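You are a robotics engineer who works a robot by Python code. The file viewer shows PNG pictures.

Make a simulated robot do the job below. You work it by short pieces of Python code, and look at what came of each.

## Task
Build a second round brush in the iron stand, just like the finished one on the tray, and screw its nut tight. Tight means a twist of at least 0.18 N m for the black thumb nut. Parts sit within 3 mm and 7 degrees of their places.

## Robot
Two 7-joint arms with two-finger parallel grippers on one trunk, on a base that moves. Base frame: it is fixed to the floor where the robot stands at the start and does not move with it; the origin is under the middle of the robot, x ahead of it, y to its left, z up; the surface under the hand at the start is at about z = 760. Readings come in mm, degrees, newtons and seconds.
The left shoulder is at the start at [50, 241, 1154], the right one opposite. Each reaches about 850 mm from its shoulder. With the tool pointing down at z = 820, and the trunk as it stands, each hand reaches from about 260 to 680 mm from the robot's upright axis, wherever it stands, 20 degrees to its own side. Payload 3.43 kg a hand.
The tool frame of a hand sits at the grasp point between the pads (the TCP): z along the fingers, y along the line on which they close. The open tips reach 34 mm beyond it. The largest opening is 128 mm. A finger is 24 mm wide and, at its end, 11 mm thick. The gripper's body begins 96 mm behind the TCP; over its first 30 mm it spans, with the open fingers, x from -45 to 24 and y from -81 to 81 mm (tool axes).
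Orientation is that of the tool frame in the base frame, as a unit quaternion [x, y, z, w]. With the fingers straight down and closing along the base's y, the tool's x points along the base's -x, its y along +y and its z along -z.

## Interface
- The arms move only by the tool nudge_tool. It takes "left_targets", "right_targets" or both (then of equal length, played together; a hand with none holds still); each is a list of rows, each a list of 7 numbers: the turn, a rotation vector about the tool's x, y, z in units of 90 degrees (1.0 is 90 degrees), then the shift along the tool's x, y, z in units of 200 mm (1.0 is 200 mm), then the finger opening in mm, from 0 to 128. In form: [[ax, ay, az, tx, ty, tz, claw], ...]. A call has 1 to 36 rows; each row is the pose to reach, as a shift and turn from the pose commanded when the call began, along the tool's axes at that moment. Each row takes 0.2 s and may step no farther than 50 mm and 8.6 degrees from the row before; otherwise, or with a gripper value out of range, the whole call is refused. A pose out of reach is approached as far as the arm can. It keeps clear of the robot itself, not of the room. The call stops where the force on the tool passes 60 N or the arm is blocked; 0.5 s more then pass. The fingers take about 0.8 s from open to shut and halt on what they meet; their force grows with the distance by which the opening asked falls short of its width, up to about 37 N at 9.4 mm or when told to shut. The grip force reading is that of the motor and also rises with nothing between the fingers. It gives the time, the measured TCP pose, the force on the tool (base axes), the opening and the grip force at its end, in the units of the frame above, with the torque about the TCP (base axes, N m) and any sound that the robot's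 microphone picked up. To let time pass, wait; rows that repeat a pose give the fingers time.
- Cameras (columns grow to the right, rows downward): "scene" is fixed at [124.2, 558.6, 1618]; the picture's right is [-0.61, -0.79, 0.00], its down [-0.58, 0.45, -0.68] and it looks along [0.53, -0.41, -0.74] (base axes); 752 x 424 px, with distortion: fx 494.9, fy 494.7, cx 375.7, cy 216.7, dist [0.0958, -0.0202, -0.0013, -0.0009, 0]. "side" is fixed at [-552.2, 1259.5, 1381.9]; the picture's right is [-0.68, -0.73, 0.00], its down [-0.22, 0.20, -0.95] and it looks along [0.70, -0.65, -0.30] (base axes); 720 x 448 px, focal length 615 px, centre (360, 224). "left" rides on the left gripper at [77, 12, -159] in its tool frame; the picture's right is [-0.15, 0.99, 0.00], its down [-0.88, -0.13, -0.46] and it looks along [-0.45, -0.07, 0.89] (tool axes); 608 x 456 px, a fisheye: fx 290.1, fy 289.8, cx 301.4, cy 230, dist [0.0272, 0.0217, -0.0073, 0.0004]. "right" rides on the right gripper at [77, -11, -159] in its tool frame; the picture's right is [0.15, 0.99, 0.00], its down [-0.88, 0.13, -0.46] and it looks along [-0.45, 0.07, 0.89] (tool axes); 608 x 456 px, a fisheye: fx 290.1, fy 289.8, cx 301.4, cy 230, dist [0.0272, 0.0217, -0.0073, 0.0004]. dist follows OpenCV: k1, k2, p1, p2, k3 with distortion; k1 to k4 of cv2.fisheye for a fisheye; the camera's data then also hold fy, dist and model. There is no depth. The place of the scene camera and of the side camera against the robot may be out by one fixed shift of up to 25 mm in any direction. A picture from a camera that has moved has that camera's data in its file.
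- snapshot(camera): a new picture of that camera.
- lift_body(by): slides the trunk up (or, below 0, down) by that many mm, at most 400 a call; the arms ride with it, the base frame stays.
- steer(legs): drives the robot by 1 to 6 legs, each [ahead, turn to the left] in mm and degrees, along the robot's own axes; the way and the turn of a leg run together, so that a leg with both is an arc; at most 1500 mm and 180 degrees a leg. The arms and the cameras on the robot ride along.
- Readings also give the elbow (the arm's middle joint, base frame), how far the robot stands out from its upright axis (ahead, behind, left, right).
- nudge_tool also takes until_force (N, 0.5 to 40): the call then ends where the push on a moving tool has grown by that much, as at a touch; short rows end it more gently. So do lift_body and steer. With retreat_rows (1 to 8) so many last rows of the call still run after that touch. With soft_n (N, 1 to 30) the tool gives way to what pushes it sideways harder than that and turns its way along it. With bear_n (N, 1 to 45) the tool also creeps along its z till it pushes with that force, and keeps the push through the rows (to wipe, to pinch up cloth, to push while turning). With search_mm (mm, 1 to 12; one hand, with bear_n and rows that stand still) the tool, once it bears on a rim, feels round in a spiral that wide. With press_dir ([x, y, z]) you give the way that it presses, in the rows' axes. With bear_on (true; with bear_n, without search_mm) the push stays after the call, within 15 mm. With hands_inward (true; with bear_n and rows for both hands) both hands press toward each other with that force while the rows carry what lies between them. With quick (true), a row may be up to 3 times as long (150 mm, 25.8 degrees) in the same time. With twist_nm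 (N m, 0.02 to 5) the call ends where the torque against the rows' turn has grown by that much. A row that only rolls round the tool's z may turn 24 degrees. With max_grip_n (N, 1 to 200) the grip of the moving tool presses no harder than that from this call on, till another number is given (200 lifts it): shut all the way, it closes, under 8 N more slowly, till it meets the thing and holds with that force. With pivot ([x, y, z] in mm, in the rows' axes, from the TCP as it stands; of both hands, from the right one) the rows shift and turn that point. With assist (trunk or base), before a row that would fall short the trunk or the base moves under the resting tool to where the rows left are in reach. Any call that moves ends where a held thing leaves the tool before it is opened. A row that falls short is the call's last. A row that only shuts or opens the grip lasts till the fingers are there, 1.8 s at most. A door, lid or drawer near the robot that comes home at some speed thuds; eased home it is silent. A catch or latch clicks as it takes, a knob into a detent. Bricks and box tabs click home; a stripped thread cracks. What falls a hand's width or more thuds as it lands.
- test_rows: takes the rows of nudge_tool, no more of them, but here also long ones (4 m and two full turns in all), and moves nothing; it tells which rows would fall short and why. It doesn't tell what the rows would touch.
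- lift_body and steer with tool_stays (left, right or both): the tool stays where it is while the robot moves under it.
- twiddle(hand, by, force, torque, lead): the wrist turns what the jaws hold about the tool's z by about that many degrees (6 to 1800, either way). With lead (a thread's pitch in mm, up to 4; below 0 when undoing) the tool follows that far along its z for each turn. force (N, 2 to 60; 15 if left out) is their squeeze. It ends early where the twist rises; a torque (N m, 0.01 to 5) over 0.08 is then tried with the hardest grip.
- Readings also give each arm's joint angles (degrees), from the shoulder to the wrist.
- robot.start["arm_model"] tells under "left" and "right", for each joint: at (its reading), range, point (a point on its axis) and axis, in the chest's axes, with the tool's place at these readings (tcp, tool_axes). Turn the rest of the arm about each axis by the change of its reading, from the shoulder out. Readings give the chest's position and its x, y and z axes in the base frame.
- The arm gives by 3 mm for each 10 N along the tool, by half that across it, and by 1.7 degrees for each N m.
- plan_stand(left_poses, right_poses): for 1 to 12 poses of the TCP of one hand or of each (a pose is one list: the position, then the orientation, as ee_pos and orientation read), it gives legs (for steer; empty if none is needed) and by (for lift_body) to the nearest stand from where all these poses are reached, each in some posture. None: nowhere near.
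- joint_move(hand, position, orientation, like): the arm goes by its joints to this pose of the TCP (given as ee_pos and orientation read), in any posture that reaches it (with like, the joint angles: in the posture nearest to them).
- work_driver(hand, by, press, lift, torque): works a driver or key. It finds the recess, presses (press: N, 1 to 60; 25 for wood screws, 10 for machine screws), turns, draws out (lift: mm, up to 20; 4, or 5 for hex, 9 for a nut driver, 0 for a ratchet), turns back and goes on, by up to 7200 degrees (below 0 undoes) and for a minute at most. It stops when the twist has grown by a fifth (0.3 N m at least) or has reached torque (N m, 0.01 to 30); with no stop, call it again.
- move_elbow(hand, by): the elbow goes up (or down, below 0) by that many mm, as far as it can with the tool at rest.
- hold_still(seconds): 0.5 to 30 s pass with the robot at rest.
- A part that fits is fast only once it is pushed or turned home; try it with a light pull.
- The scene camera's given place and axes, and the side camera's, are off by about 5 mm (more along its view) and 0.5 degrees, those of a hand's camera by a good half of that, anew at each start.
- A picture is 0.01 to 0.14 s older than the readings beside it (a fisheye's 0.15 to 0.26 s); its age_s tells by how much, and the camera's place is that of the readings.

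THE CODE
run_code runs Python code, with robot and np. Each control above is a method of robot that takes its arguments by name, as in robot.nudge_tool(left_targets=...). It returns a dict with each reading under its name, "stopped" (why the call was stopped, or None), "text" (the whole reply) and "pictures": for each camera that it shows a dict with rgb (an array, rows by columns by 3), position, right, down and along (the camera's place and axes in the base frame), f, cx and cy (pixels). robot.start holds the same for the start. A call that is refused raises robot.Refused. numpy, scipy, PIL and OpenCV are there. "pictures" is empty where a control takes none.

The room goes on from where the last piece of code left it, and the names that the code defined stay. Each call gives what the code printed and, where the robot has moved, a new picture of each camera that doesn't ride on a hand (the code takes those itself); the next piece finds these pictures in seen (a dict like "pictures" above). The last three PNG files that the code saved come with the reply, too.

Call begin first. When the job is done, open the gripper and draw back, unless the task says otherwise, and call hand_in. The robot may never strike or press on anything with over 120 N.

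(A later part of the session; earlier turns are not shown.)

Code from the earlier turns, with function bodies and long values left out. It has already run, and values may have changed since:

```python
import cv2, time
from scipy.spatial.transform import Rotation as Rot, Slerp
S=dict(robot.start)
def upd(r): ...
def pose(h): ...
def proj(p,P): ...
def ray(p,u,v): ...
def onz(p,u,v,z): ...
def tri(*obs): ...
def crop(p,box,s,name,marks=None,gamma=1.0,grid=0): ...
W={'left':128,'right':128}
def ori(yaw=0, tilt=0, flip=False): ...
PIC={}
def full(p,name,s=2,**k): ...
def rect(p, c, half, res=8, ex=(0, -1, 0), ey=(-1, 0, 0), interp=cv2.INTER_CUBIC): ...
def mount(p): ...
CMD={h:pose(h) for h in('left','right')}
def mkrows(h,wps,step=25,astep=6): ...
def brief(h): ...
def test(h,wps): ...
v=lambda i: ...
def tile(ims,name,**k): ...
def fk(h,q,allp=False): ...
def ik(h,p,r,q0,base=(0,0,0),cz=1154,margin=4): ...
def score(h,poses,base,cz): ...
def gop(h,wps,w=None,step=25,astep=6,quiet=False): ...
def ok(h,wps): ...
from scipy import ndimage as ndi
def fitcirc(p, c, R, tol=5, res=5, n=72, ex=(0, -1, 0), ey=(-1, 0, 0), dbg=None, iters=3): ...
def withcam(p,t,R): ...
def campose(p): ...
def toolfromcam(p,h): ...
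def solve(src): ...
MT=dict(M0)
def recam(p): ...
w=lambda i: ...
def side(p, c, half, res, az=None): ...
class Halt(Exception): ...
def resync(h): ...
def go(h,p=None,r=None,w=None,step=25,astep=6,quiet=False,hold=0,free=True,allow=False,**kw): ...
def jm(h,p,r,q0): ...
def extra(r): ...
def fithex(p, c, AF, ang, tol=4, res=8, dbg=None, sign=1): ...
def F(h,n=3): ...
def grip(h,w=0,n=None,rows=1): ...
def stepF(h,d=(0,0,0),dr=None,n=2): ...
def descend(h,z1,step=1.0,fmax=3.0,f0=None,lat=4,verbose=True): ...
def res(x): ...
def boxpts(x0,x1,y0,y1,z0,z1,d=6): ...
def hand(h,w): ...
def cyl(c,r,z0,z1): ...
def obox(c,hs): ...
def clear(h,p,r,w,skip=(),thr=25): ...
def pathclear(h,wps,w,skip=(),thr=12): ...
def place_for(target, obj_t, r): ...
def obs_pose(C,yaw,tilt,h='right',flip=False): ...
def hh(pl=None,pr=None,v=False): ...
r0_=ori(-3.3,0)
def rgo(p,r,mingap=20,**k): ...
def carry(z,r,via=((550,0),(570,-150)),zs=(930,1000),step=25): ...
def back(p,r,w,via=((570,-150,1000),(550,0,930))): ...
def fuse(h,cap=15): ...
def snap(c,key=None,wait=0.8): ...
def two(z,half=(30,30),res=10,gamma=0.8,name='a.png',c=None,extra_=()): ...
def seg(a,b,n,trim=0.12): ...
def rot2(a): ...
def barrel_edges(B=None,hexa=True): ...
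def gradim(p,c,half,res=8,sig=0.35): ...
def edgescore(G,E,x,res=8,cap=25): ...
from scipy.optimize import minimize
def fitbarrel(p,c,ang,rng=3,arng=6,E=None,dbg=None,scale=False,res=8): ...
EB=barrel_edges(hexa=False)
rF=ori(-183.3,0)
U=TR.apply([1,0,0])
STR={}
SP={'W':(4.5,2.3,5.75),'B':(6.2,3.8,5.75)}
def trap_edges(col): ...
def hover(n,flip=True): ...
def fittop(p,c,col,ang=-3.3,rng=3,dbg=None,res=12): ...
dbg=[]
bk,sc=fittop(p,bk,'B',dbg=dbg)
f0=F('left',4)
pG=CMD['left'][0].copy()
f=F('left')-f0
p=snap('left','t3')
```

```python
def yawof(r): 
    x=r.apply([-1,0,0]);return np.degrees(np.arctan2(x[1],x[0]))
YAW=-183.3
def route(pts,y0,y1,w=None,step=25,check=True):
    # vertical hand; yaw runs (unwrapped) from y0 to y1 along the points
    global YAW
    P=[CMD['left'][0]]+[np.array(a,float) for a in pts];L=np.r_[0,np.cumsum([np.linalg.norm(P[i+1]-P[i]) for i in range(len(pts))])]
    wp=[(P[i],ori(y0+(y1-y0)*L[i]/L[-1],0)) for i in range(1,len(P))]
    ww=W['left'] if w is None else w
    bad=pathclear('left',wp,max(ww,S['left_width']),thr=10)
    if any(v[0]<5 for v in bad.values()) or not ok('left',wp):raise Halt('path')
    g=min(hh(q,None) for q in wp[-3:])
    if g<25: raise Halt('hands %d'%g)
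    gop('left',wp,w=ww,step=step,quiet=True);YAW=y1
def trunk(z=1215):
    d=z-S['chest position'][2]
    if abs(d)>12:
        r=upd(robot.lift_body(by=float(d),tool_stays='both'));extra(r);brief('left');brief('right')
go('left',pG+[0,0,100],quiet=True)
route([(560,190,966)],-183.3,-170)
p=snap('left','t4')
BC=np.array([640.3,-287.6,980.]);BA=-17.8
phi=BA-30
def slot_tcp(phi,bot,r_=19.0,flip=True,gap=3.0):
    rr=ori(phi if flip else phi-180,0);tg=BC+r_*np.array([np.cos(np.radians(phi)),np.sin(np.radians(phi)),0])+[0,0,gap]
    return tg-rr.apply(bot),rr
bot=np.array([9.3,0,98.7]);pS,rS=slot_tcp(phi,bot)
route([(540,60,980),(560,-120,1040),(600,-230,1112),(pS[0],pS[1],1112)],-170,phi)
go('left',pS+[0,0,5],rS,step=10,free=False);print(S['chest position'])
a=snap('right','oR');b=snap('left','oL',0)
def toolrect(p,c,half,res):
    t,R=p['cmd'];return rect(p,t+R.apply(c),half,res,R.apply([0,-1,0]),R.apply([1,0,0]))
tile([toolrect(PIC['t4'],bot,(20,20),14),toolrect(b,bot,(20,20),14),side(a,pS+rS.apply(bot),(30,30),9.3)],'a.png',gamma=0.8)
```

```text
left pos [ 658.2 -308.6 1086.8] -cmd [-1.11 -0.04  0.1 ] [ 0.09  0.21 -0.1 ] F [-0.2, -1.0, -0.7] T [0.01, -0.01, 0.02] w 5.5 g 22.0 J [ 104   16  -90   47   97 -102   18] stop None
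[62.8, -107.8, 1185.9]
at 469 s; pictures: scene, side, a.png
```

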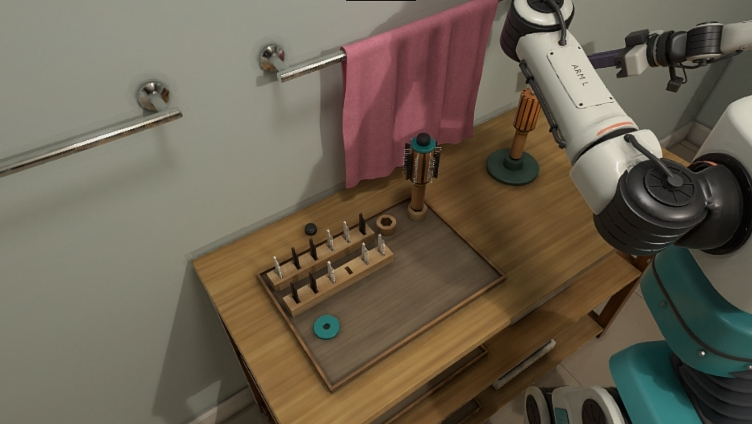

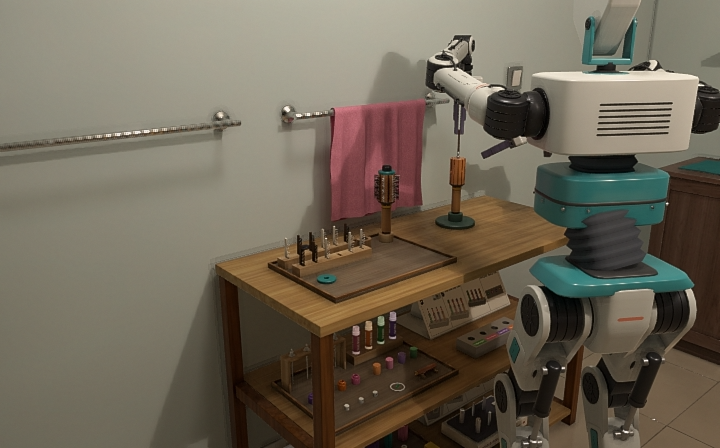

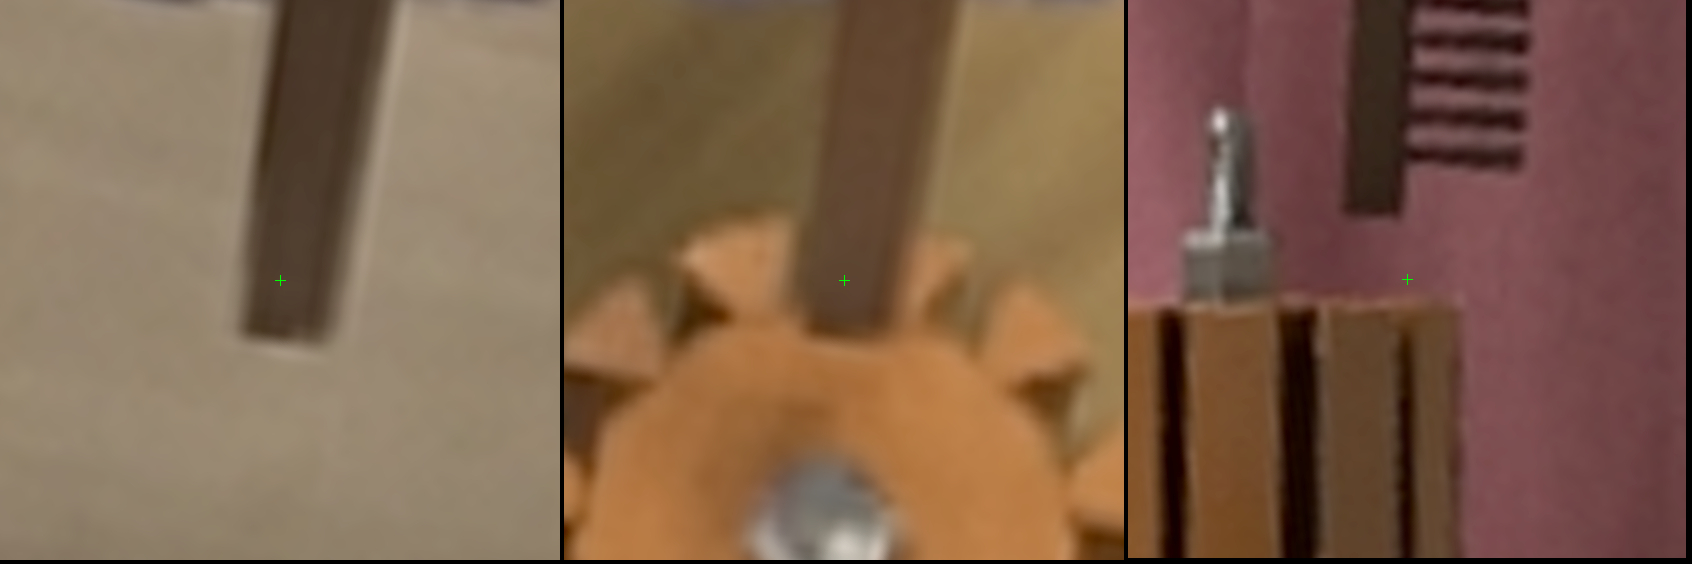

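```python
def fitfoot(p,col,z=98.7,x0=12,dbg=None,res=12,xr=5):
    # back face of the spine seen from the hand camera: foot edge and both side edges, in tool coordinates
    t,R=p['cmd'];b=SP[col][0];c=np.array([x0,0,z])
    im=rect(p,t+R.apply(c),16,res,R.apply([0,-1,0]),R.apply([-1,0,0]));f=np.sqrt(im.astype(np.float32))*16
    gx=np.dstack([-ndi.gaussian_filter(f[...,k],0.35*res,order=(1,0)) for k in range(3)])*res
    gy=np.dstack([-ndi.gaussian_filter(f[...,k],0.35*res,order=(0,1)) for k in range(3)])*res
    cam=MT['left'][0]
    def up(x,y,zz): s=(z-cam[2])/(zz-cam[2]);return cam[0]+(x-cam[0])*s-x0,cam[1]+(y-cam[1])*s
    def edges(x,y):
        xt=x-(x-9.3)*25/80;yt=y
        return np.vstack([seg((x-x0,y-b/2),(x-x0,y+b/2),8,0.2)]+[seg((x-x0,y+s*b/2),up(xt,yt+s*b/2,z-25),6) for s in(1,-1)])
    G=(im,gx,gy);z3=np.zeros(3)
    best=max((edgescore(G,edges(x,y),z3,res,60),x,y) for x in np.arange(x0-xr,x0+xr,0.25) for y in np.arange(-1.5,1.5,0.25))
    s=minimize(lambda v:-edgescore(G,edges(*v),z3,res,60),best[1:],method='Nelder-Mead',options=dict(initial_simplex=np.array(best[1:])+[[0,0],[.15,0],[0,.15]],xatol=0.01))
    if dbg is not None:
        im=(255*(im/255.)**0.7).astype(np.uint8);m=(im.shape[0]-1)/2
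        for a in edges(*s.x)[:,:2]: cv2.circle(im,(int(round(m-a[1]*res)),int(round(m-a[0]*res))),1,(255,0,0),-1)
        dbg.append(im)
    return np.array([*s.x,z]),round(-s.fun,2)
dbg=[]
for k in('t4','oL'):print(fitfoot(PIC[k],'B',dbg=dbg))
print(fitbarrel(PIC['oL'],BC,BA,E=EB,dbg=dbg,scale=True))
t,R=CMD['left']
tile(dbg+[rect(a,t+R.apply([0,0,70]),(30,55),7,R.apply([-1,0,0]),R.apply([0,0,1]))],'a.png',cols=4)
```

```text
(array([13.63, -0.22, 98.7 ]), np.float64(0.83))
(array([13.63,  0.11, 98.7 ]), np.float64(0.61))
(array([ 641.73, -287.66,  980.  ]), np.float64(-17.93), np.float64(0.881), np.float64(1.0107))
at 469 s; pictures: a.png
```

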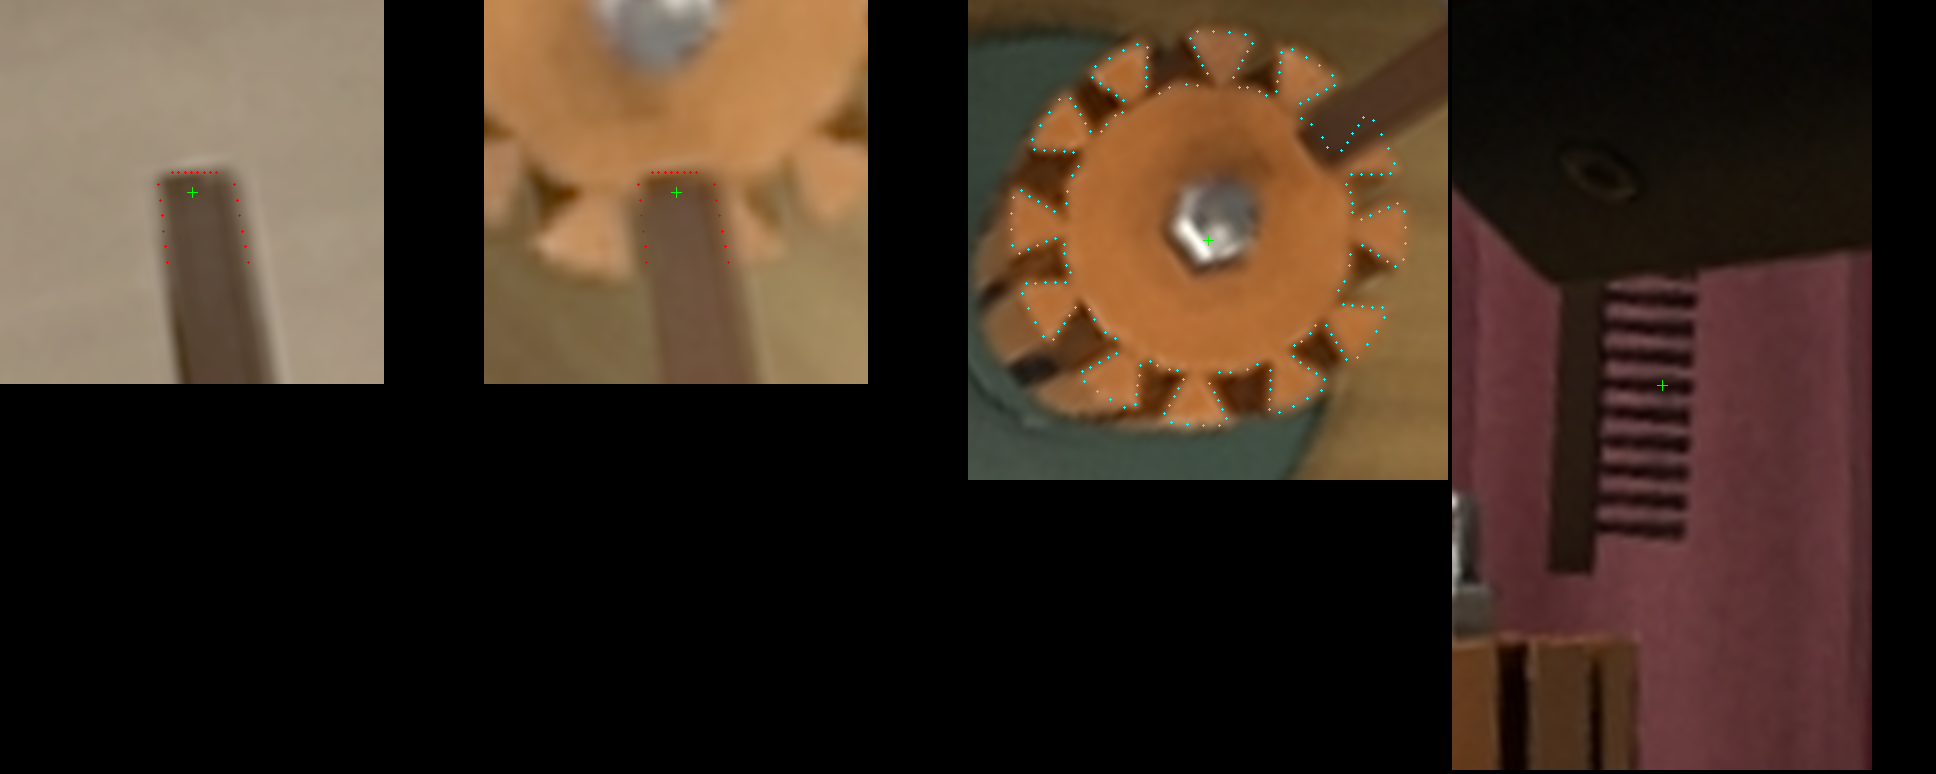

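```python
def uvec(a): return np.array([np.cos(np.radians(a)),np.sin(np.radians(a)),0.])
def strip_ori(phi,tau,flip=True): return ori(phi if flip else phi-180,0)*Rot.from_euler('y',-tau,degrees=True)
def servo(k,bot,tau,flip=True,gap=3.0,r_=19.2,n=5,tol=0.17):
    # k = slot index (BA+30k); returns last errors (radial, tangential)
    global BC,BA
    for it in range(n):
        p=snap('left','oL');dbg=[]
        o=fitbarrel(p,BC,BA,E=EB,dbg=dbg,rng=3,arng=4.5);BC=o[0];BA=o[1]
        phi=BA+30*k;t,R=CMD['left'];foot=t+R.apply(bot)
        e=foot-(BC+r_*uvec(phi));er,et=e@uvec(phi),e@uvec(phi+90)
        rr=strip_ori(phi,tau,flip);da=np.degrees((rr*R.inv()).magnitude())
        print(' barrel',BC[:2],BA,'sc',o[2],'err r %.2f t %.2f gap %.1f ang %.1f'%(er,et,e[2],da))
        if abs(et)<tol and abs(er)<0.35 and da<0.8 and abs(e[2]-gap)<0.3:break
        if da<0.8: rr=R
        go('left',BC+r_*uvec(phi)+[0,0,gap]-rr.apply(bot),rr,free=False,quiet=True,step=5,astep=2)
    return er,et,dbg
bot=np.array([13.65,-0.1,98.2]);tau=3.0
er,et,dbg=servo(-1,bot,tau)
a=snap('right','oR',0);t,R=CMD['left']
def slotview(p,k,half=12,res=22,z=None):
    phi=BA+30*k;c=BC+21*uvec(phi)
    im=rect(p,c,half,res,uvec(phi-90),-uvec(phi));im=(255*(im/255.)**0.7).astype(np.uint8);m=(im.shape[0]-1)/2
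    P=EB[:,:2]@rot2(BA).T+BC[:2]-c[:2]
    for q in P: cv2.circle(im,(int(round(m+q@uvec(phi-90)[:2]*res)),int(round(m-q@uvec(phi)[:2]*res))),1,(0,255,255),-1)
    return im
tile([slotview(PIC['oL'],-1),side(a,t+R.apply(bot),(30,30),9)],'a.png')
```

```text
barrel [ 641.71 -287.59] -18.0 sc 0.865 err r -5.48 t -1.10 gap 8.5 ang 3.0
 barrel [ 642.04 -286.92] -18.09 sc 0.878 err r 0.28 t -0.67 gap 3.0 ang 0.1
 barrel [ 641.77 -287.08] -18.08 sc 0.895 err r 0.05 t 0.31 gap 3.0 ang 0.1
 barrel [ 641.52 -287.22] -18.09 sc 0.902 err r 0.06 t 0.28 gap 3.0 ang 0.1
 barrel [ 641.26 -287.37] -18.1 sc 0.901 err r 0.07 t 0.29 gap 3.0 ang 0.1
at 475 s; pictures: scene, side, a.png
```

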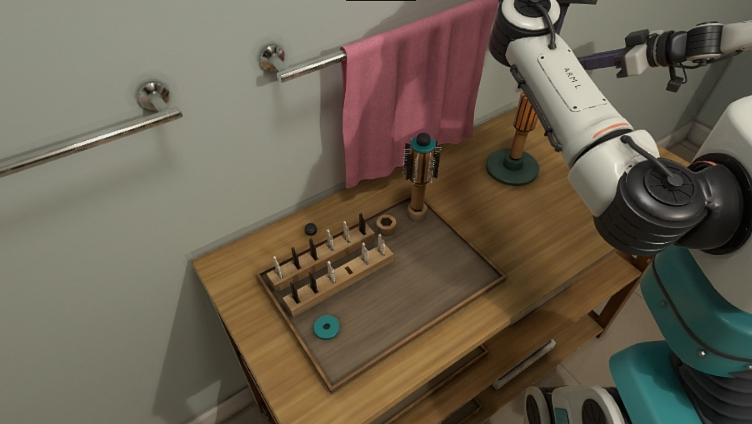

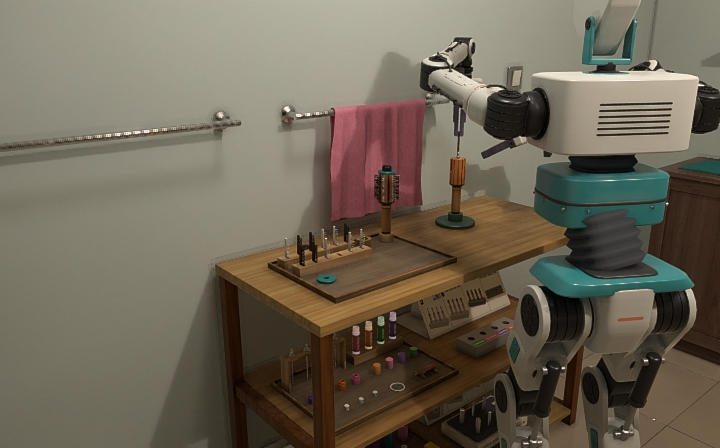

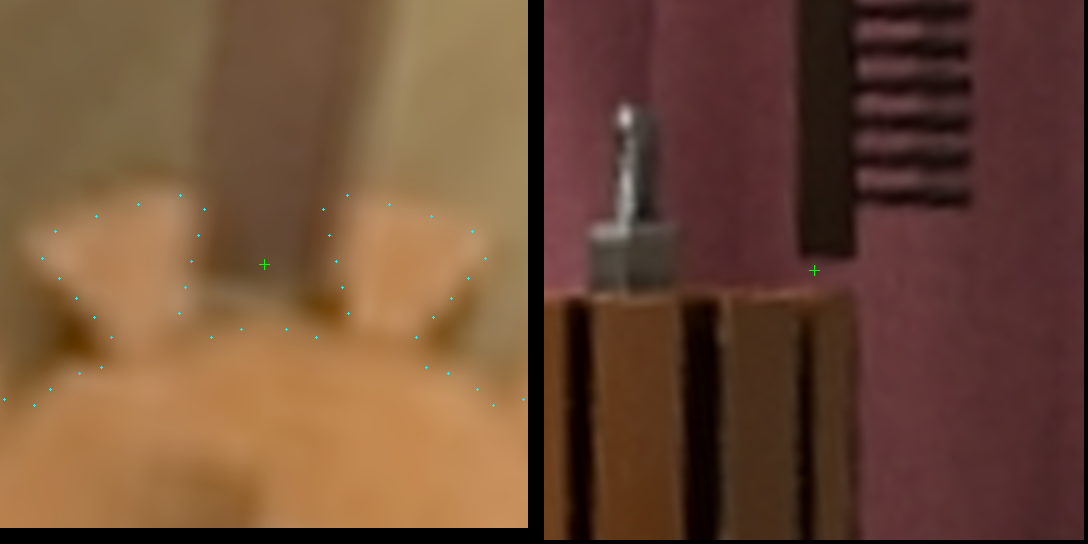

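```python
def meas(k,bot,r_=19.2,show=True):
    global BC,BA
    p=snap('left','oL',0.6)
    o=fitbarrel(p,BC,BA,E=EB,rng=2.4,arng=3);BC=o[0];BA=o[1]
    phi=BA+30*k;t,R=CMD['left'];e=t+R.apply(bot)-(BC+r_*uvec(phi))
    if show:print(' barrel',BC[:2],BA,'sc',o[2],'err r %.2f t %.2f gap %.1f'%(e@uvec(phi),e@uvec(phi+90),e[2]))
    return e,phi
stepF('left',(0,0,8));e,phi=meas(-1,bot)
for dz in(3,2,2,1.5,1):
    stepF('left',(-e[0],-e[1],-dz) if dz<3 else (0,0,-dz),n=1);e,phi=meas(-1,bot)
a=snap('right','oR',0);t,R=CMD['left']
tile([slotview(PIC['oL'],-1),side(a,t+R.apply(bot),(30,30),9)],'a.png')
```

```text
barrel [ 641.23 -287.09] -18.12 sc 0.899 err r 0.22 t -0.15 gap 11.0
 barrel [ 641.38 -287.19] -18.24 sc 0.888 err r 0.05 t -0.16 gap 8.0
 barrel [ 641.5  -286.93] -17.99 sc 0.893 err r 0.11 t -0.35 gap 6.0
 barrel [ 641.63 -286.69] -18.04 sc 0.878 err r 0.09 t -0.24 gap 4.0
 barrel [ 641.13 -287.17] -17.91 sc 0.9 err r -0.02 t 0.65 gap 2.5
 barrel [ 641.42 -286.97] -18.15 sc 0.871 err r -0.05 t -0.27 gap 1.5
at 482 s; pictures: scene, side, a.png
```

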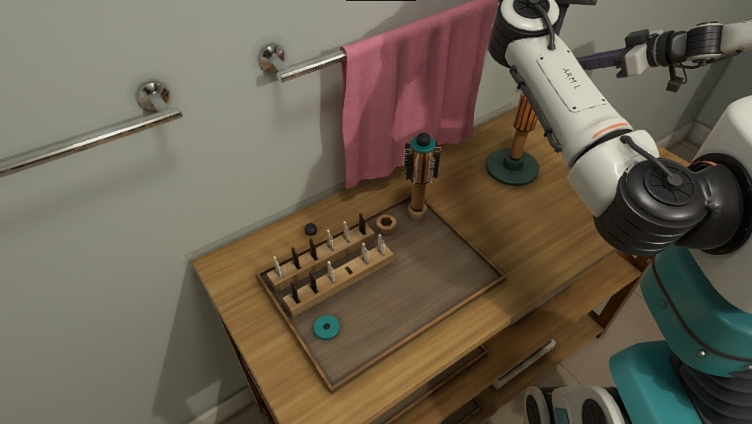

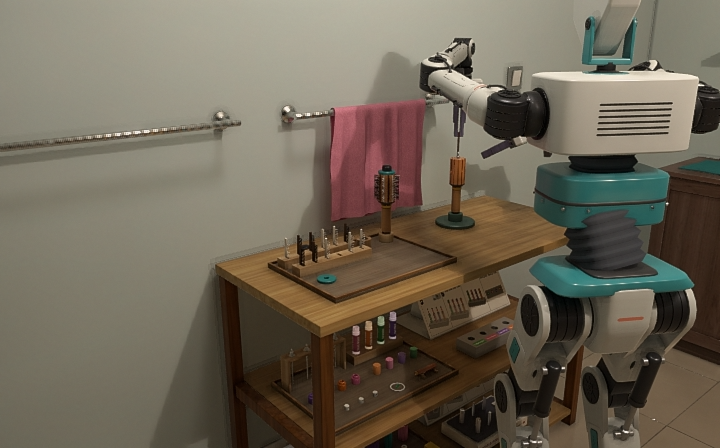

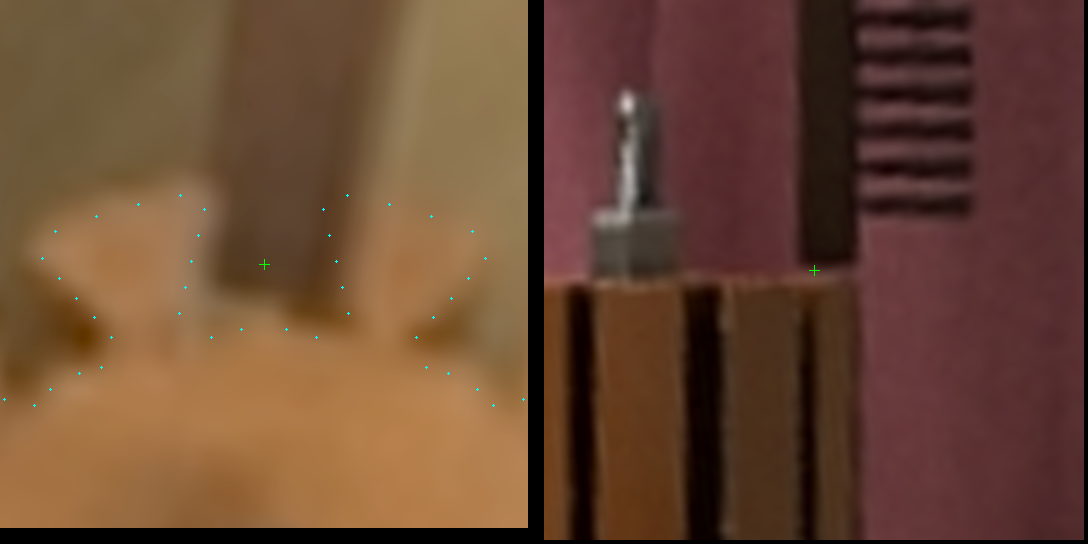

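```python
f0=F('left',5)
for i in range(6):
    stepF('left',(0,0,-1),n=1);f=F('left',3)-f0;e,phi=meas(-1,bot);print('   F',f)
    if f[2]>1.5:break
a=snap('right','oR',0);t,R=CMD['left']
tile([slotview(PIC['oL'],-1),side(a,t+R.apply(bot),(30,30),9)],'a.png')
```

```text
barrel [ 641.31 -287.04] -18.39 sc 0.883 err r -0.02 t -0.07 gap 0.5
   F [ 0.15 -0.26  0.26]
 barrel [ 641.3  -287.06] -18.28 sc 0.878 err r -0.04 t -0.08 gap -0.5
   F [-0.34 -0.07  0.23]
 barrel [ 641.23 -286.82] -18.32 sc 0.883 err r 0.19 t -0.18 gap -1.5
   F [-0.12  0.02 -0.33]
 barrel [ 641.21 -286.86] -18.0 sc 0.892 err r 0.17 t -0.24 gap -2.5
   F [-0.03 -0.27  0.02]
 barrel [ 641.46 -287.27] -18.14 sc 0.881 err r -0.30 t -0.11 gap -3.5
   F [-0.09 -0.02  0.17]
 barrel [ 641.02 -287.6 ] -18.1 sc 0.887 err r -0.25 t 0.44 gap -4.5
   F [-0.24  0.16  0.47]
at 494 s; pictures: scene, side, a.png
```

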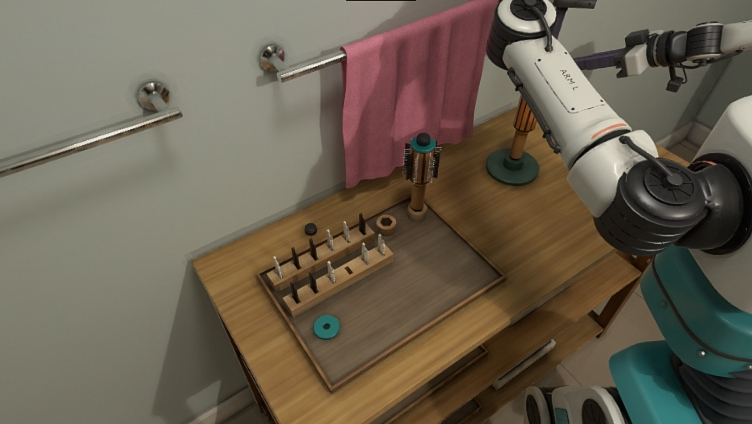

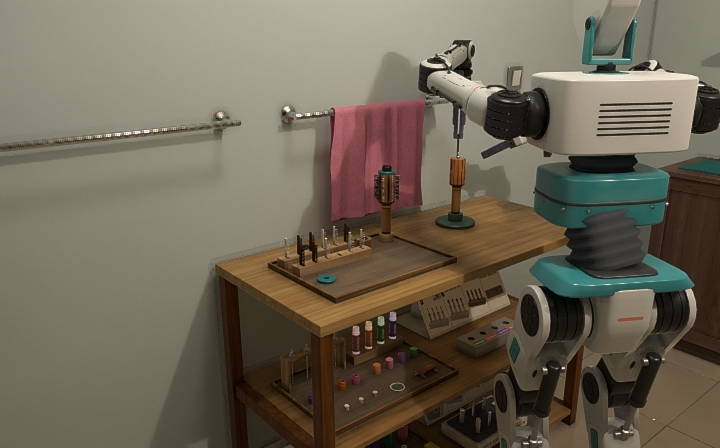

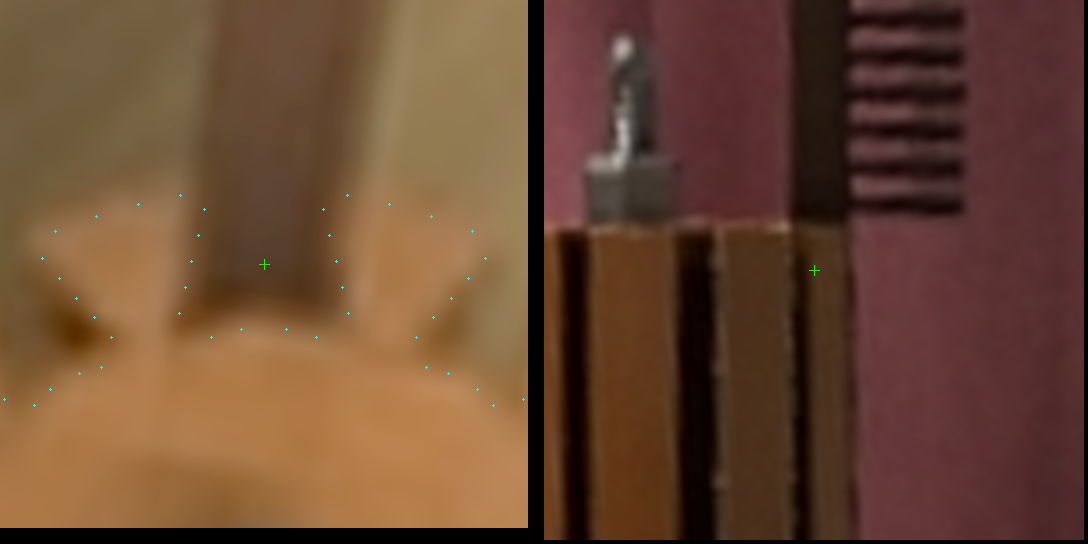

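```python
f=descend('left',1016.5,3,2.5,f0,lat=3);print(f,CMD['left'][0])
a1=snap('right')
if CMD['left'][0][2]<1017:
    grip('left',16);p=snap('left','t5',1.0);a=snap('right',wait=0)
    go('left',CMD['left'][0]+[0,0,40],quiet=True,free=False);p=snap('left','t6');dbg=[];print(fitbarrel(p,BC,BA,E=EB,dbg=dbg))
    tile([side(a1,(641,-287,960),(50,65),5),side(a,(641,-287,960),(50,65),5),rect(p,BC,42,7)],'a.png',gamma=0.7,cross=False)
```

```text
[[1053.3, 0.3, 0.3, 0.4], [1050.3, -0.5, -0.8, 0.5], [1047.3, 0.1, 0.7, -0.5], [1044.3, -0.2, -0.5, 0.4], [1041.3, 0.2, -0.8, -1.0], [1038.3, -0.1, 0.1, 0.0], [1035.3, -0.3, -0.8, 0.4], [1032.3, -0.1, -0.7, 0.0], [1029.3, 0.0, -0.1, -0.8], [1026.3, -0.7, 0.2, 0.5], [1023.3, -0.1, -0.1, -0.1], [1020.3, -0.9, -0.3, -0.1], [1017.3, -0.5, -1.2, -0.3], [1016.5, 0.6, -0.9, 0.2]]
[ 0.61 -0.92  0.23] [ 659.75 -307.66 1016.5 ]
left pos [ 660.7 -307.3 1015.3] -cmd [ 0.95  0.36 -1.2 ] [0.15 0.17 0.2 ] F [0.0, 0.0, 0.4] T [0.02, 0.0, 0.01] w 15.5 g 0.1 J [ 97  22 -91  59  94 -92  23] stop None
(array([ 642.11, -288.22,  980.  ]), np.float64(-18.19), np.float64(0.898))
at 509 s; pictures: scene, side, a.png
```

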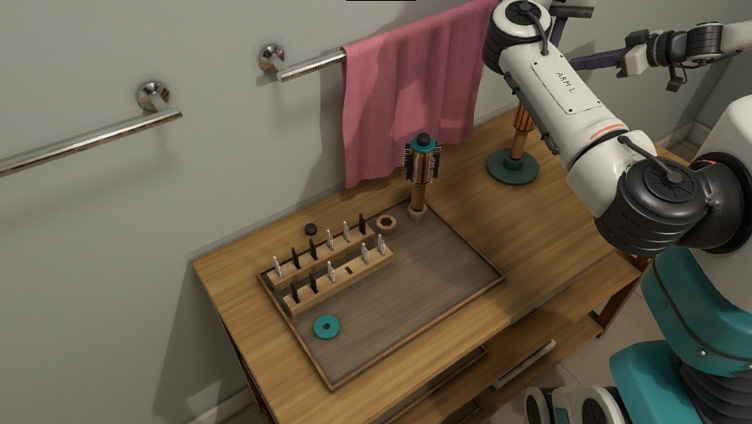

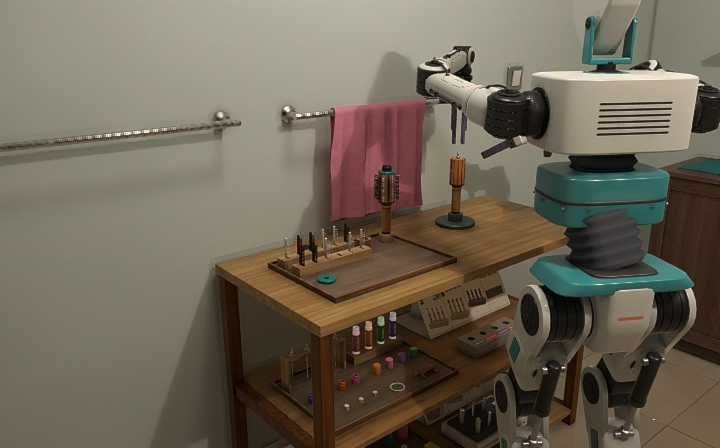

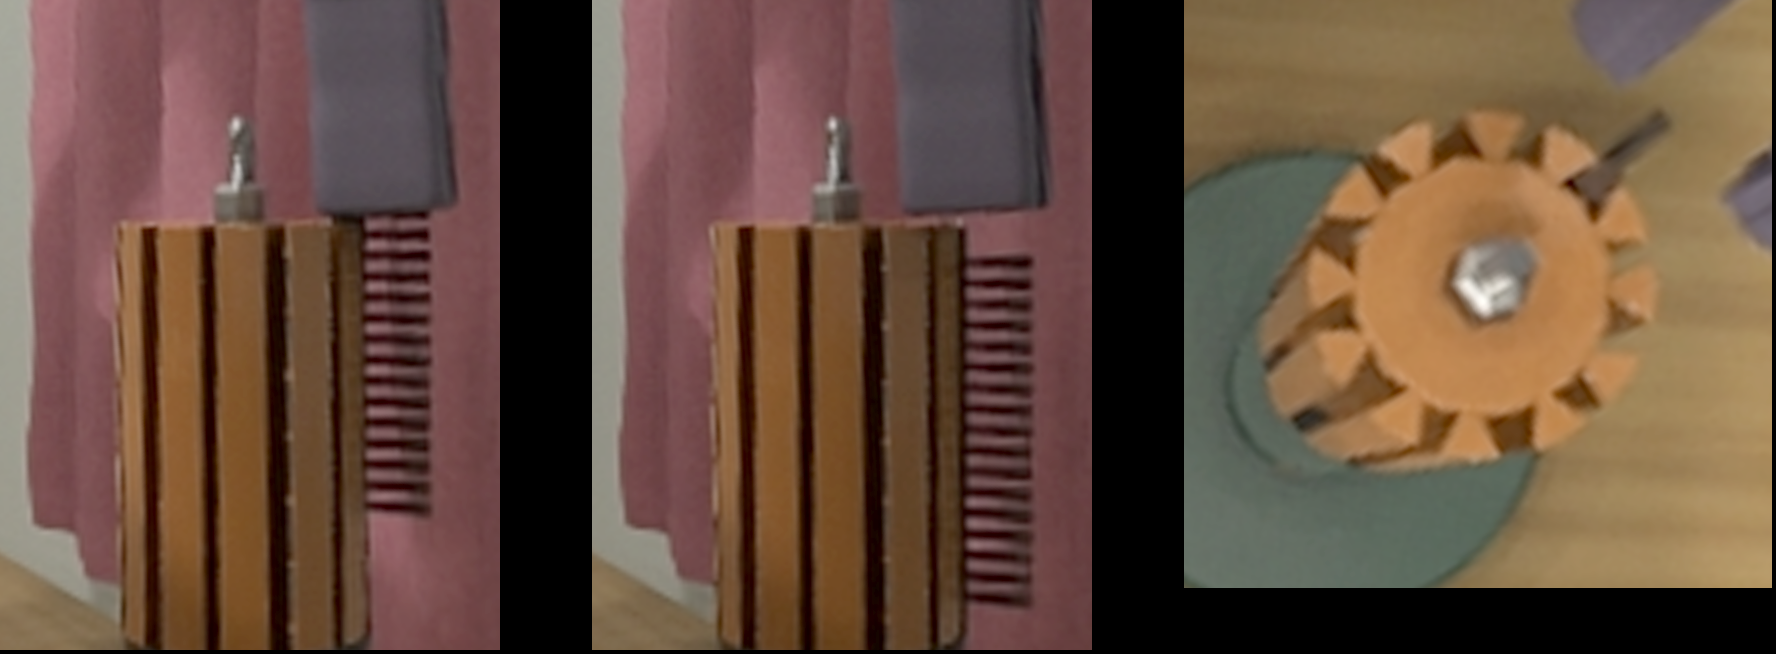

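```python
DONE={-1:'f2'};HELD={}
def to_rack(yaw):
    z=max(CMD['left'][0][2],1060)
    go('left',(*CMD['left'][0][:2],z),ori(YAW,0),quiet=True)
    route([(590,-220,z),(560,-120,1020),(540,60,960),(560,200,930)],YAW,yaw,w=20)
def pick(n,flip=True):
    global YAW
    c,col=STR[n];r=rF if flip else r0_;YAW=-183.3 if flip else -3.3
    bk,dbg=hover(n,flip)
    bk=fittop(PIC['t0'],bk,col,rng=1)[0]
    go('left',bk-9*U+[0,0,19],step=7,free=False,quiet=True)
    p=snap('left','t1');dbg=[];bk2,sc=fittop(p,bk,col,rng=2,dbg=dbg);top=r.inv().apply(bk2-CMD['left'][0]);print(' top in tool',top,sc)
    if abs(top[1])>0.9:
        stepF('left',r.apply([0,top[1],0]));p=snap('left','t1');dbg=[];bk2,sc=fittop(p,bk2,col,rng=2,dbg=dbg);top=r.inv().apply(bk2-CMD['left'][0]);print(' top in tool',top,sc)
    f0=F('left',4);W['left']=0
    extra(upd(robot.nudge_tool(left_targets=[[0,0,0,0,0,0,0]],max_grip_n=25)));f=F('left',4)-f0;print(' width',S['left_width'],'F',f)
    if not(3<S['left_width']<7):raise Halt('grip width')
    pG=CMD['left'][0].copy()
    for dz in(3,5,8,10,10):
        stepF('left',(0,0,dz),n=1);f=F('left')-f0
        if abs(f).max()>3: print(f);raise Halt('drag in rack')
    go('left',pG+[0,0,100],quiet=True)
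    y1=YAW+(10 if flip else 0)
    route([(530,200,966)],YAW,y1)
    p=snap('left','t4');HELD.clear();HELD.update(n=n,col=col,flip=flip,top=top)
    if flip:
        bot,sc=fitfoot(p,col,z=98.2,dbg=dbg);tau=np.degrees(np.arctan2(bot[0]-top[0],79.5));print(' foot',bot,sc,'tau',round(tau,2))
        HELD.update(bot=bot,tau=tau)
    dbg.append(np.array(crop(p,(280,150,325,235),5,None,gamma=0.7)))
    return dbg
def to_slot(k,gap=9):
    H=HELD;phi=BA+30*k;yaw=phi if H['flip'] else phi+180 if phi<-90 else phi-180
    rr=strip_ori(phi,H['tau'],H['flip']);pS=BC+19.2*uvec(phi)+[0,0,gap]-rr.apply(H['bot'])
    if CMD['left'][0][1]>0: pts=[(540,60,980),(560,-120,1040),(600,-230,1112),(pS[0],pS[1],1112)]
    else: pts=[(*CMD['left'][0][:2],1112),(pS[0],pS[1],1112)]
    route(pts,YAW,yaw)
    if not ok('left',[(pS,rr),(pS-[0,0,72],rr)]):raise Halt('slot reach')
    g=hh((pS-[0,0,72],rr),None)
    if g<20: raise Halt('hands %d'%g)
    go('left',pS,rr,step=10,astep=2,free=False,quiet=True);H['k']=k
def align(tol=None,tries=4,r_=19.2):
    H=HELD;k=H['k'];tol=tol or(0.22 if H['col']=='W' else 0.3)
    p=snap('left','oL');global BC,BA
    o=fitbarrel(p,BC,BA,E=EB,rng=4.2,arng=4.5);BC=o[0];BA=o[1]
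    for tr in range(tries):
        phi=BA+30*k;rr=strip_ori(phi,H['tau'],H['flip'])
        if np.degrees((rr*CMD['left'][1].inv()).magnitude())<0.7:rr=CMD['left'][1]
        go('left',BC+r_*uvec(phi)+[0,0,8]-rr.apply(H['bot']),rr,step=5,astep=2,free=False,quiet=True)
        stepF('left',(0,0,-2),n=1);e,phi=meas(k,H['bot'],r_,False);log=[]
        for dz,g in((1.5,1),(1.2,0.7),(1,0.6),(0.8,0.5)):
            c=-g*e*(abs(e@uvec(phi+90))>0.1 or abs(e@uvec(phi))>0.2)
            stepF('left',(c[0],c[1],-dz),n=1);e,phi=meas(k,H['bot'],r_,False);log.append((round(e@uvec(phi),2),round(e@uvec(phi+90),2)))
        print(' align',[(float(a),float(b)) for a,b in log],'BC',BC[:2],BA)
        if abs(log[-1][1])<tol and abs(log[-1][0])<0.45:return True
    return False
def look(k=None):
    a=snap('right','oR',0.5);p=snap('left','oL',0);t,R=CMD['left']
    return [slotview(p,HELD['k'] if k is None else k,12,18),side(a,t+R.apply(HELD['bot']),(30,24),9)]
YAW=phi
to_rack(-183.3);dbg=pick('f0');to_slot(-2);print(align())
tile(dbg+look(),'a.png',cols=3)
```

```text
f0 W back edge (array([620.95, 155.18, 847.  ]), np.float64(0.64)) expected [621.7  153.83 847.  ]
 top in tool [ 9.53 -0.28 19.  ] 0.63
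 width 3.5 F [-0.03 -0.13  0.01]
 foot [12.67  0.11 98.2 ] 0.13 tau 2.26
 align [(-0.23, 0.0), (0.16, 0.21), (0.14, 0.33), (0.08, 0.41)] BC [ 640.07 -287.5 ] -18.16
 align [(-0.0, -0.12), (-0.02, -0.1), (-0.01, -0.09), (0.23, -0.1)] BC [ 640.56 -287.19] -18.29
True
at 557 s; pictures: scene, side, a.png
```

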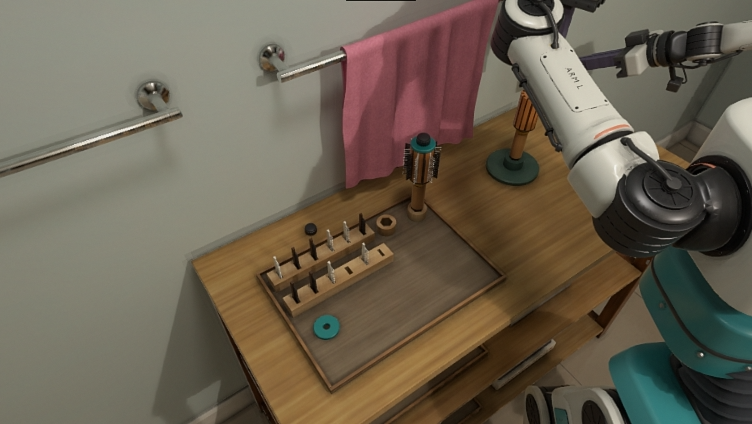

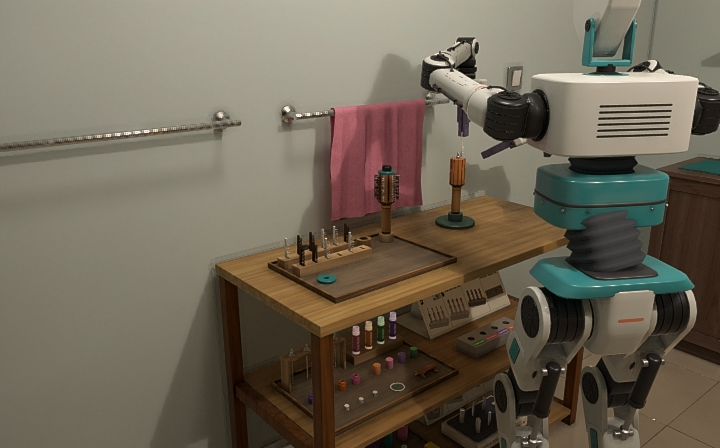

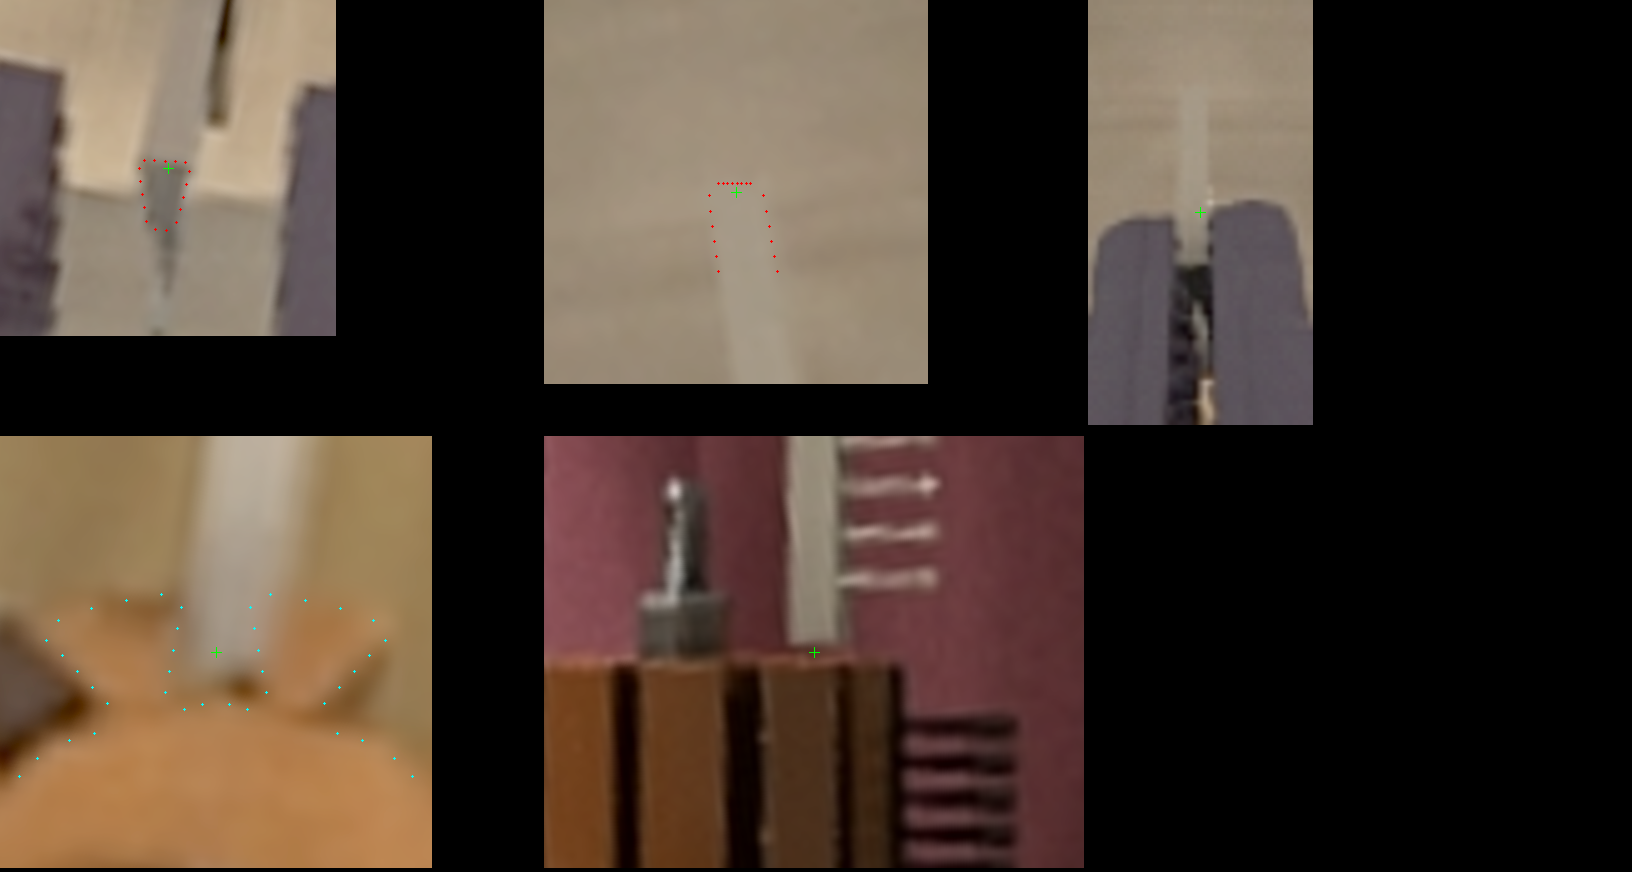

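```python
dbg=[];print(fitfoot(PIC['oL'],'W',z=98.2,dbg=dbg,x0=12.5,xr=2),HELD['bot'])
def insert():
    H=HELD;k=H['k'];f0=F('left',5)
    for i in range(7):
        stepF('left',(0,0,-1),n=1);f=F('left',3)-f0
        if f[2]>1.5 or np.hypot(*f[:2])>2:
            print(' blocked at step',i,f);e,phi=meas(k,H['bot']);stepF('left',(0,0,i+3));return False
    e,phi=meas(k,H['bot'])
    z1=1016.5
    f=descend('left',z1,3,2.5,f0,lat=3,verbose=False);print(' down to',CMD['left'][0][2],f)
    if CMD['left'][0][2]>z1+0.5: raise Halt('stuck')
    return True
def release():
    W['left']=16;extra(upd(robot.nudge_tool(left_targets=[[0,0,0,0,0,0,16]])));a=snap('right',wait=1.0)
    go('left',CMD['left'][0]+[0,0,45],quiet=True,free=False);p=snap('left','t6');DONE[HELD['k']]=HELD['n']
    return [side(a,(641,-287,950),(50,60),3.6),rect(p,BC,42,5.1)]
if insert(): dbg+=release()
tile(dbg,'a.png',gamma=0.8,cross=False)
```

```text
(array([12.79, -0.42, 98.2 ]), np.float64(0.51)) [12.67  0.11 98.2 ]
 barrel [ 639.85 -286.77] -18.14 sc 0.887 err r 0.79 t 0.47 gap -5.5
 down to 1016.5 [-0.46  1.08 -0.51]
at 581 s; pictures: scene, side, a.png
```

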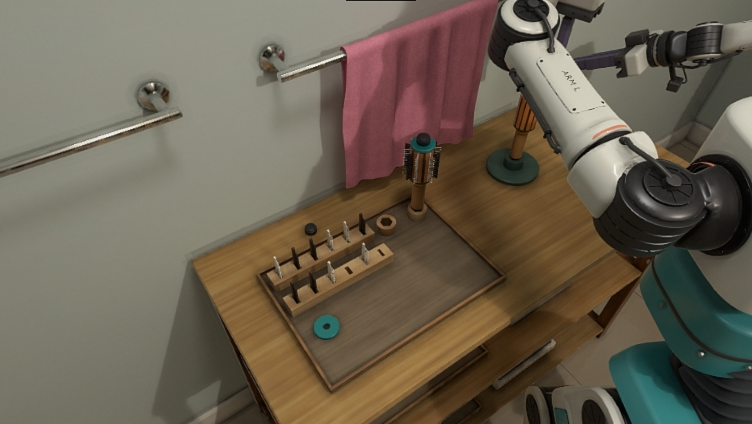

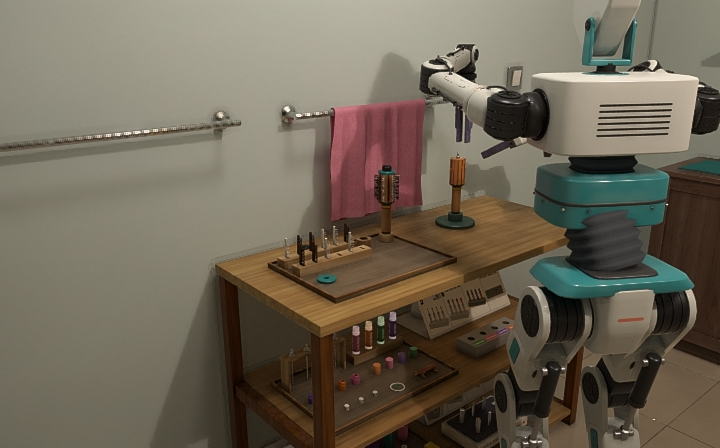

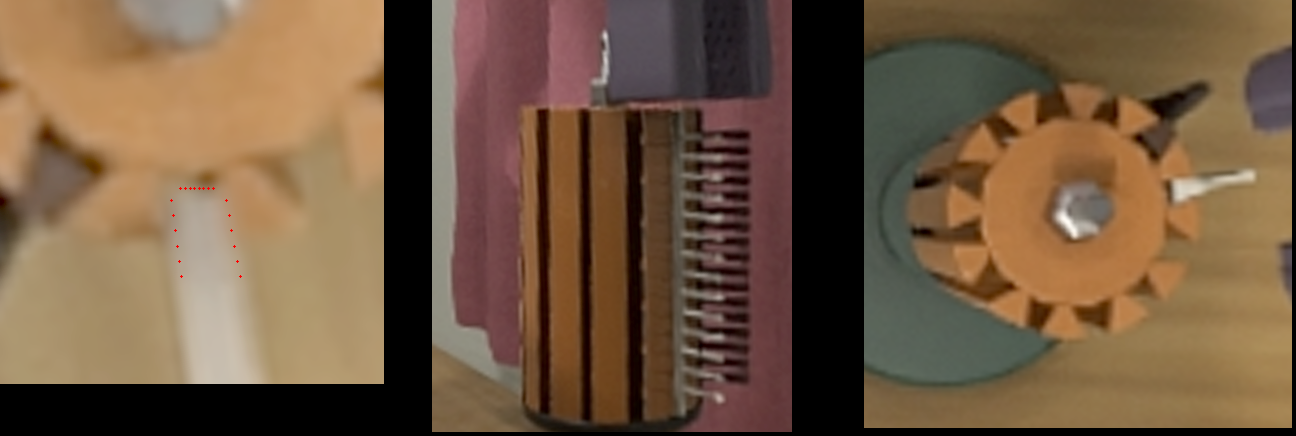

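```python
def pick(n,flip=True,ymid=None):
    global YAW
    c,col=STR[n];r=rF if flip else r0_;YAW=-183.3 if flip else -3.3
    bk,dbg=hover(n,flip)
    bk=fittop(PIC['t0'],bk,col,rng=1)[0]
    go('left',bk-9*U+[0,0,19],step=7,free=False,quiet=True)
    p=snap('left','t1');dbg=[];bk2,sc=fittop(p,bk,col,rng=2,dbg=dbg);top=r.inv().apply(bk2-CMD['left'][0]);print(' top in tool',top,sc)
    if abs(top[1]+0.2)>0.9:
        stepF('left',r.apply([0,top[1]+0.2,0]));p=snap('left','t1');dbg=[];bk2,sc=fittop(p,bk2,col,rng=2,dbg=dbg);top=r.inv().apply(bk2-CMD['left'][0]);print(' top in tool',top,sc)
    f0=F('left',4);W['left']=0
    extra(upd(robot.nudge_tool(left_targets=[[0,0,0,0,0,0,0]],max_grip_n=25)));f=F('left',4)-f0;print(' width',S['left_width'],'F',f)
    if not(2.5<S['left_width']<7):raise Halt('grip width')
    pG=CMD['left'][0].copy()
    for dz in(3,5,8,10,10):
        stepF('left',(0,0,dz),n=1);f=F('left')-f0
        if abs(f).max()>3: print(f);raise Halt('drag in rack')
    go('left',pG+[0,0,100],quiet=True)
    if ymid is None:ymid=-90 if flip else -20
    route([(560,200,966),(540,60,980),(550,-130,1040)],YAW,ymid)
    p=snap('left','t4');HELD.clear();HELD.update(n=n,col=col,flip=flip,top=top)
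    if flip:
        bot,sc=fitfoot(p,col,z=98.2,dbg=dbg);tau=np.degrees(np.arctan2(bot[0]-top[0],79.5));print(' foot',bot,sc,'tau',round(tau,2))
        HELD.update(bot=bot,tau=tau)
        if sc<0.35 or not(-1<tau<5) or abs(bot[1]+0.25)>0.7:
            tile(dbg,'a.png');raise Halt('foot fit')
    return dbg
def to_slot(k,gap=9):
    H=HELD;phi=BA+30*k;yaw=phi if H['flip'] else phi+180 if phi<-90 else phi-180
    rr=strip_ori(phi,H['tau'],H['flip']);pS=BC+19.2*uvec(phi)+[0,0,gap]-rr.apply(H['bot'])
    pts=([(600,-230,1112)] if CMD['left'][0][1]>-200 else [(*CMD['left'][0][:2],1112)])+[(pS[0],pS[1],1112)]
    route(pts,YAW,yaw)
    if not ok('left',[(pS,rr),(pS-[0,0,72],rr)]):raise Halt('slot reach')
    g=hh((pS-[0,0,72],rr),None)
    if g<20: raise Halt('hands %d'%g)
    go('left',pS,rr,step=10,astep=2,free=False,quiet=True);H['k']=k
def do(n,k,name):
    assert (STR[n][1]=='W')==(k%2==0) and k not in DONE and n not in DONE.values()
    to_rack(-183.3);dbg=pick(n);to_slot(k)
    try:
        for tr in range(2):
            if not align():raise Halt('align')
            ims=look()
            if insert():break
        else: raise Halt('blocked twice')
        dbg+=ims+release()
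    finally: tile([cv2.resize(np.array(d),None,fx=300/np.array(d).shape[0],fy=300/np.array(d).shape[0],interpolation=cv2.INTER_AREA) for d in dbg],name,cols=6,cross=False)
    print('done',DONE,S['chest position'])
t0=time.time();do('f1',0,'a.png');print(time.time()-t0)
```

```text
f1 W back edge (array([623.4 , 194.37, 847.  ]), np.float64(0.69)) expected [624.   193.77 847.  ]
 top in tool [ 8.79 -0.24 19.  ] 0.6
 width 3.6 F [-0.17 -0.34 -0.25]
 foot [12.79 -0.11 98.2 ] 0.45 tau 2.88
 align [(-0.1, 0.13), (-0.02, 0.22), (-0.2, 0.18), (-0.2, 0.19)] BC [ 641.01 -287.69] -19.23
 barrel [ 641.31 -287.31] -19.54 sc 0.889 err r -0.36 t -0.16 gap -5.5
 down to 1016.5 [ 0.3   0.39 -0.03]
done {-1: 'f2', -2: 'f0', 0: 'f1'} [62.8, -108.6, 1173.9]
103.42118549346924
at 645 s; pictures: scene, side
```

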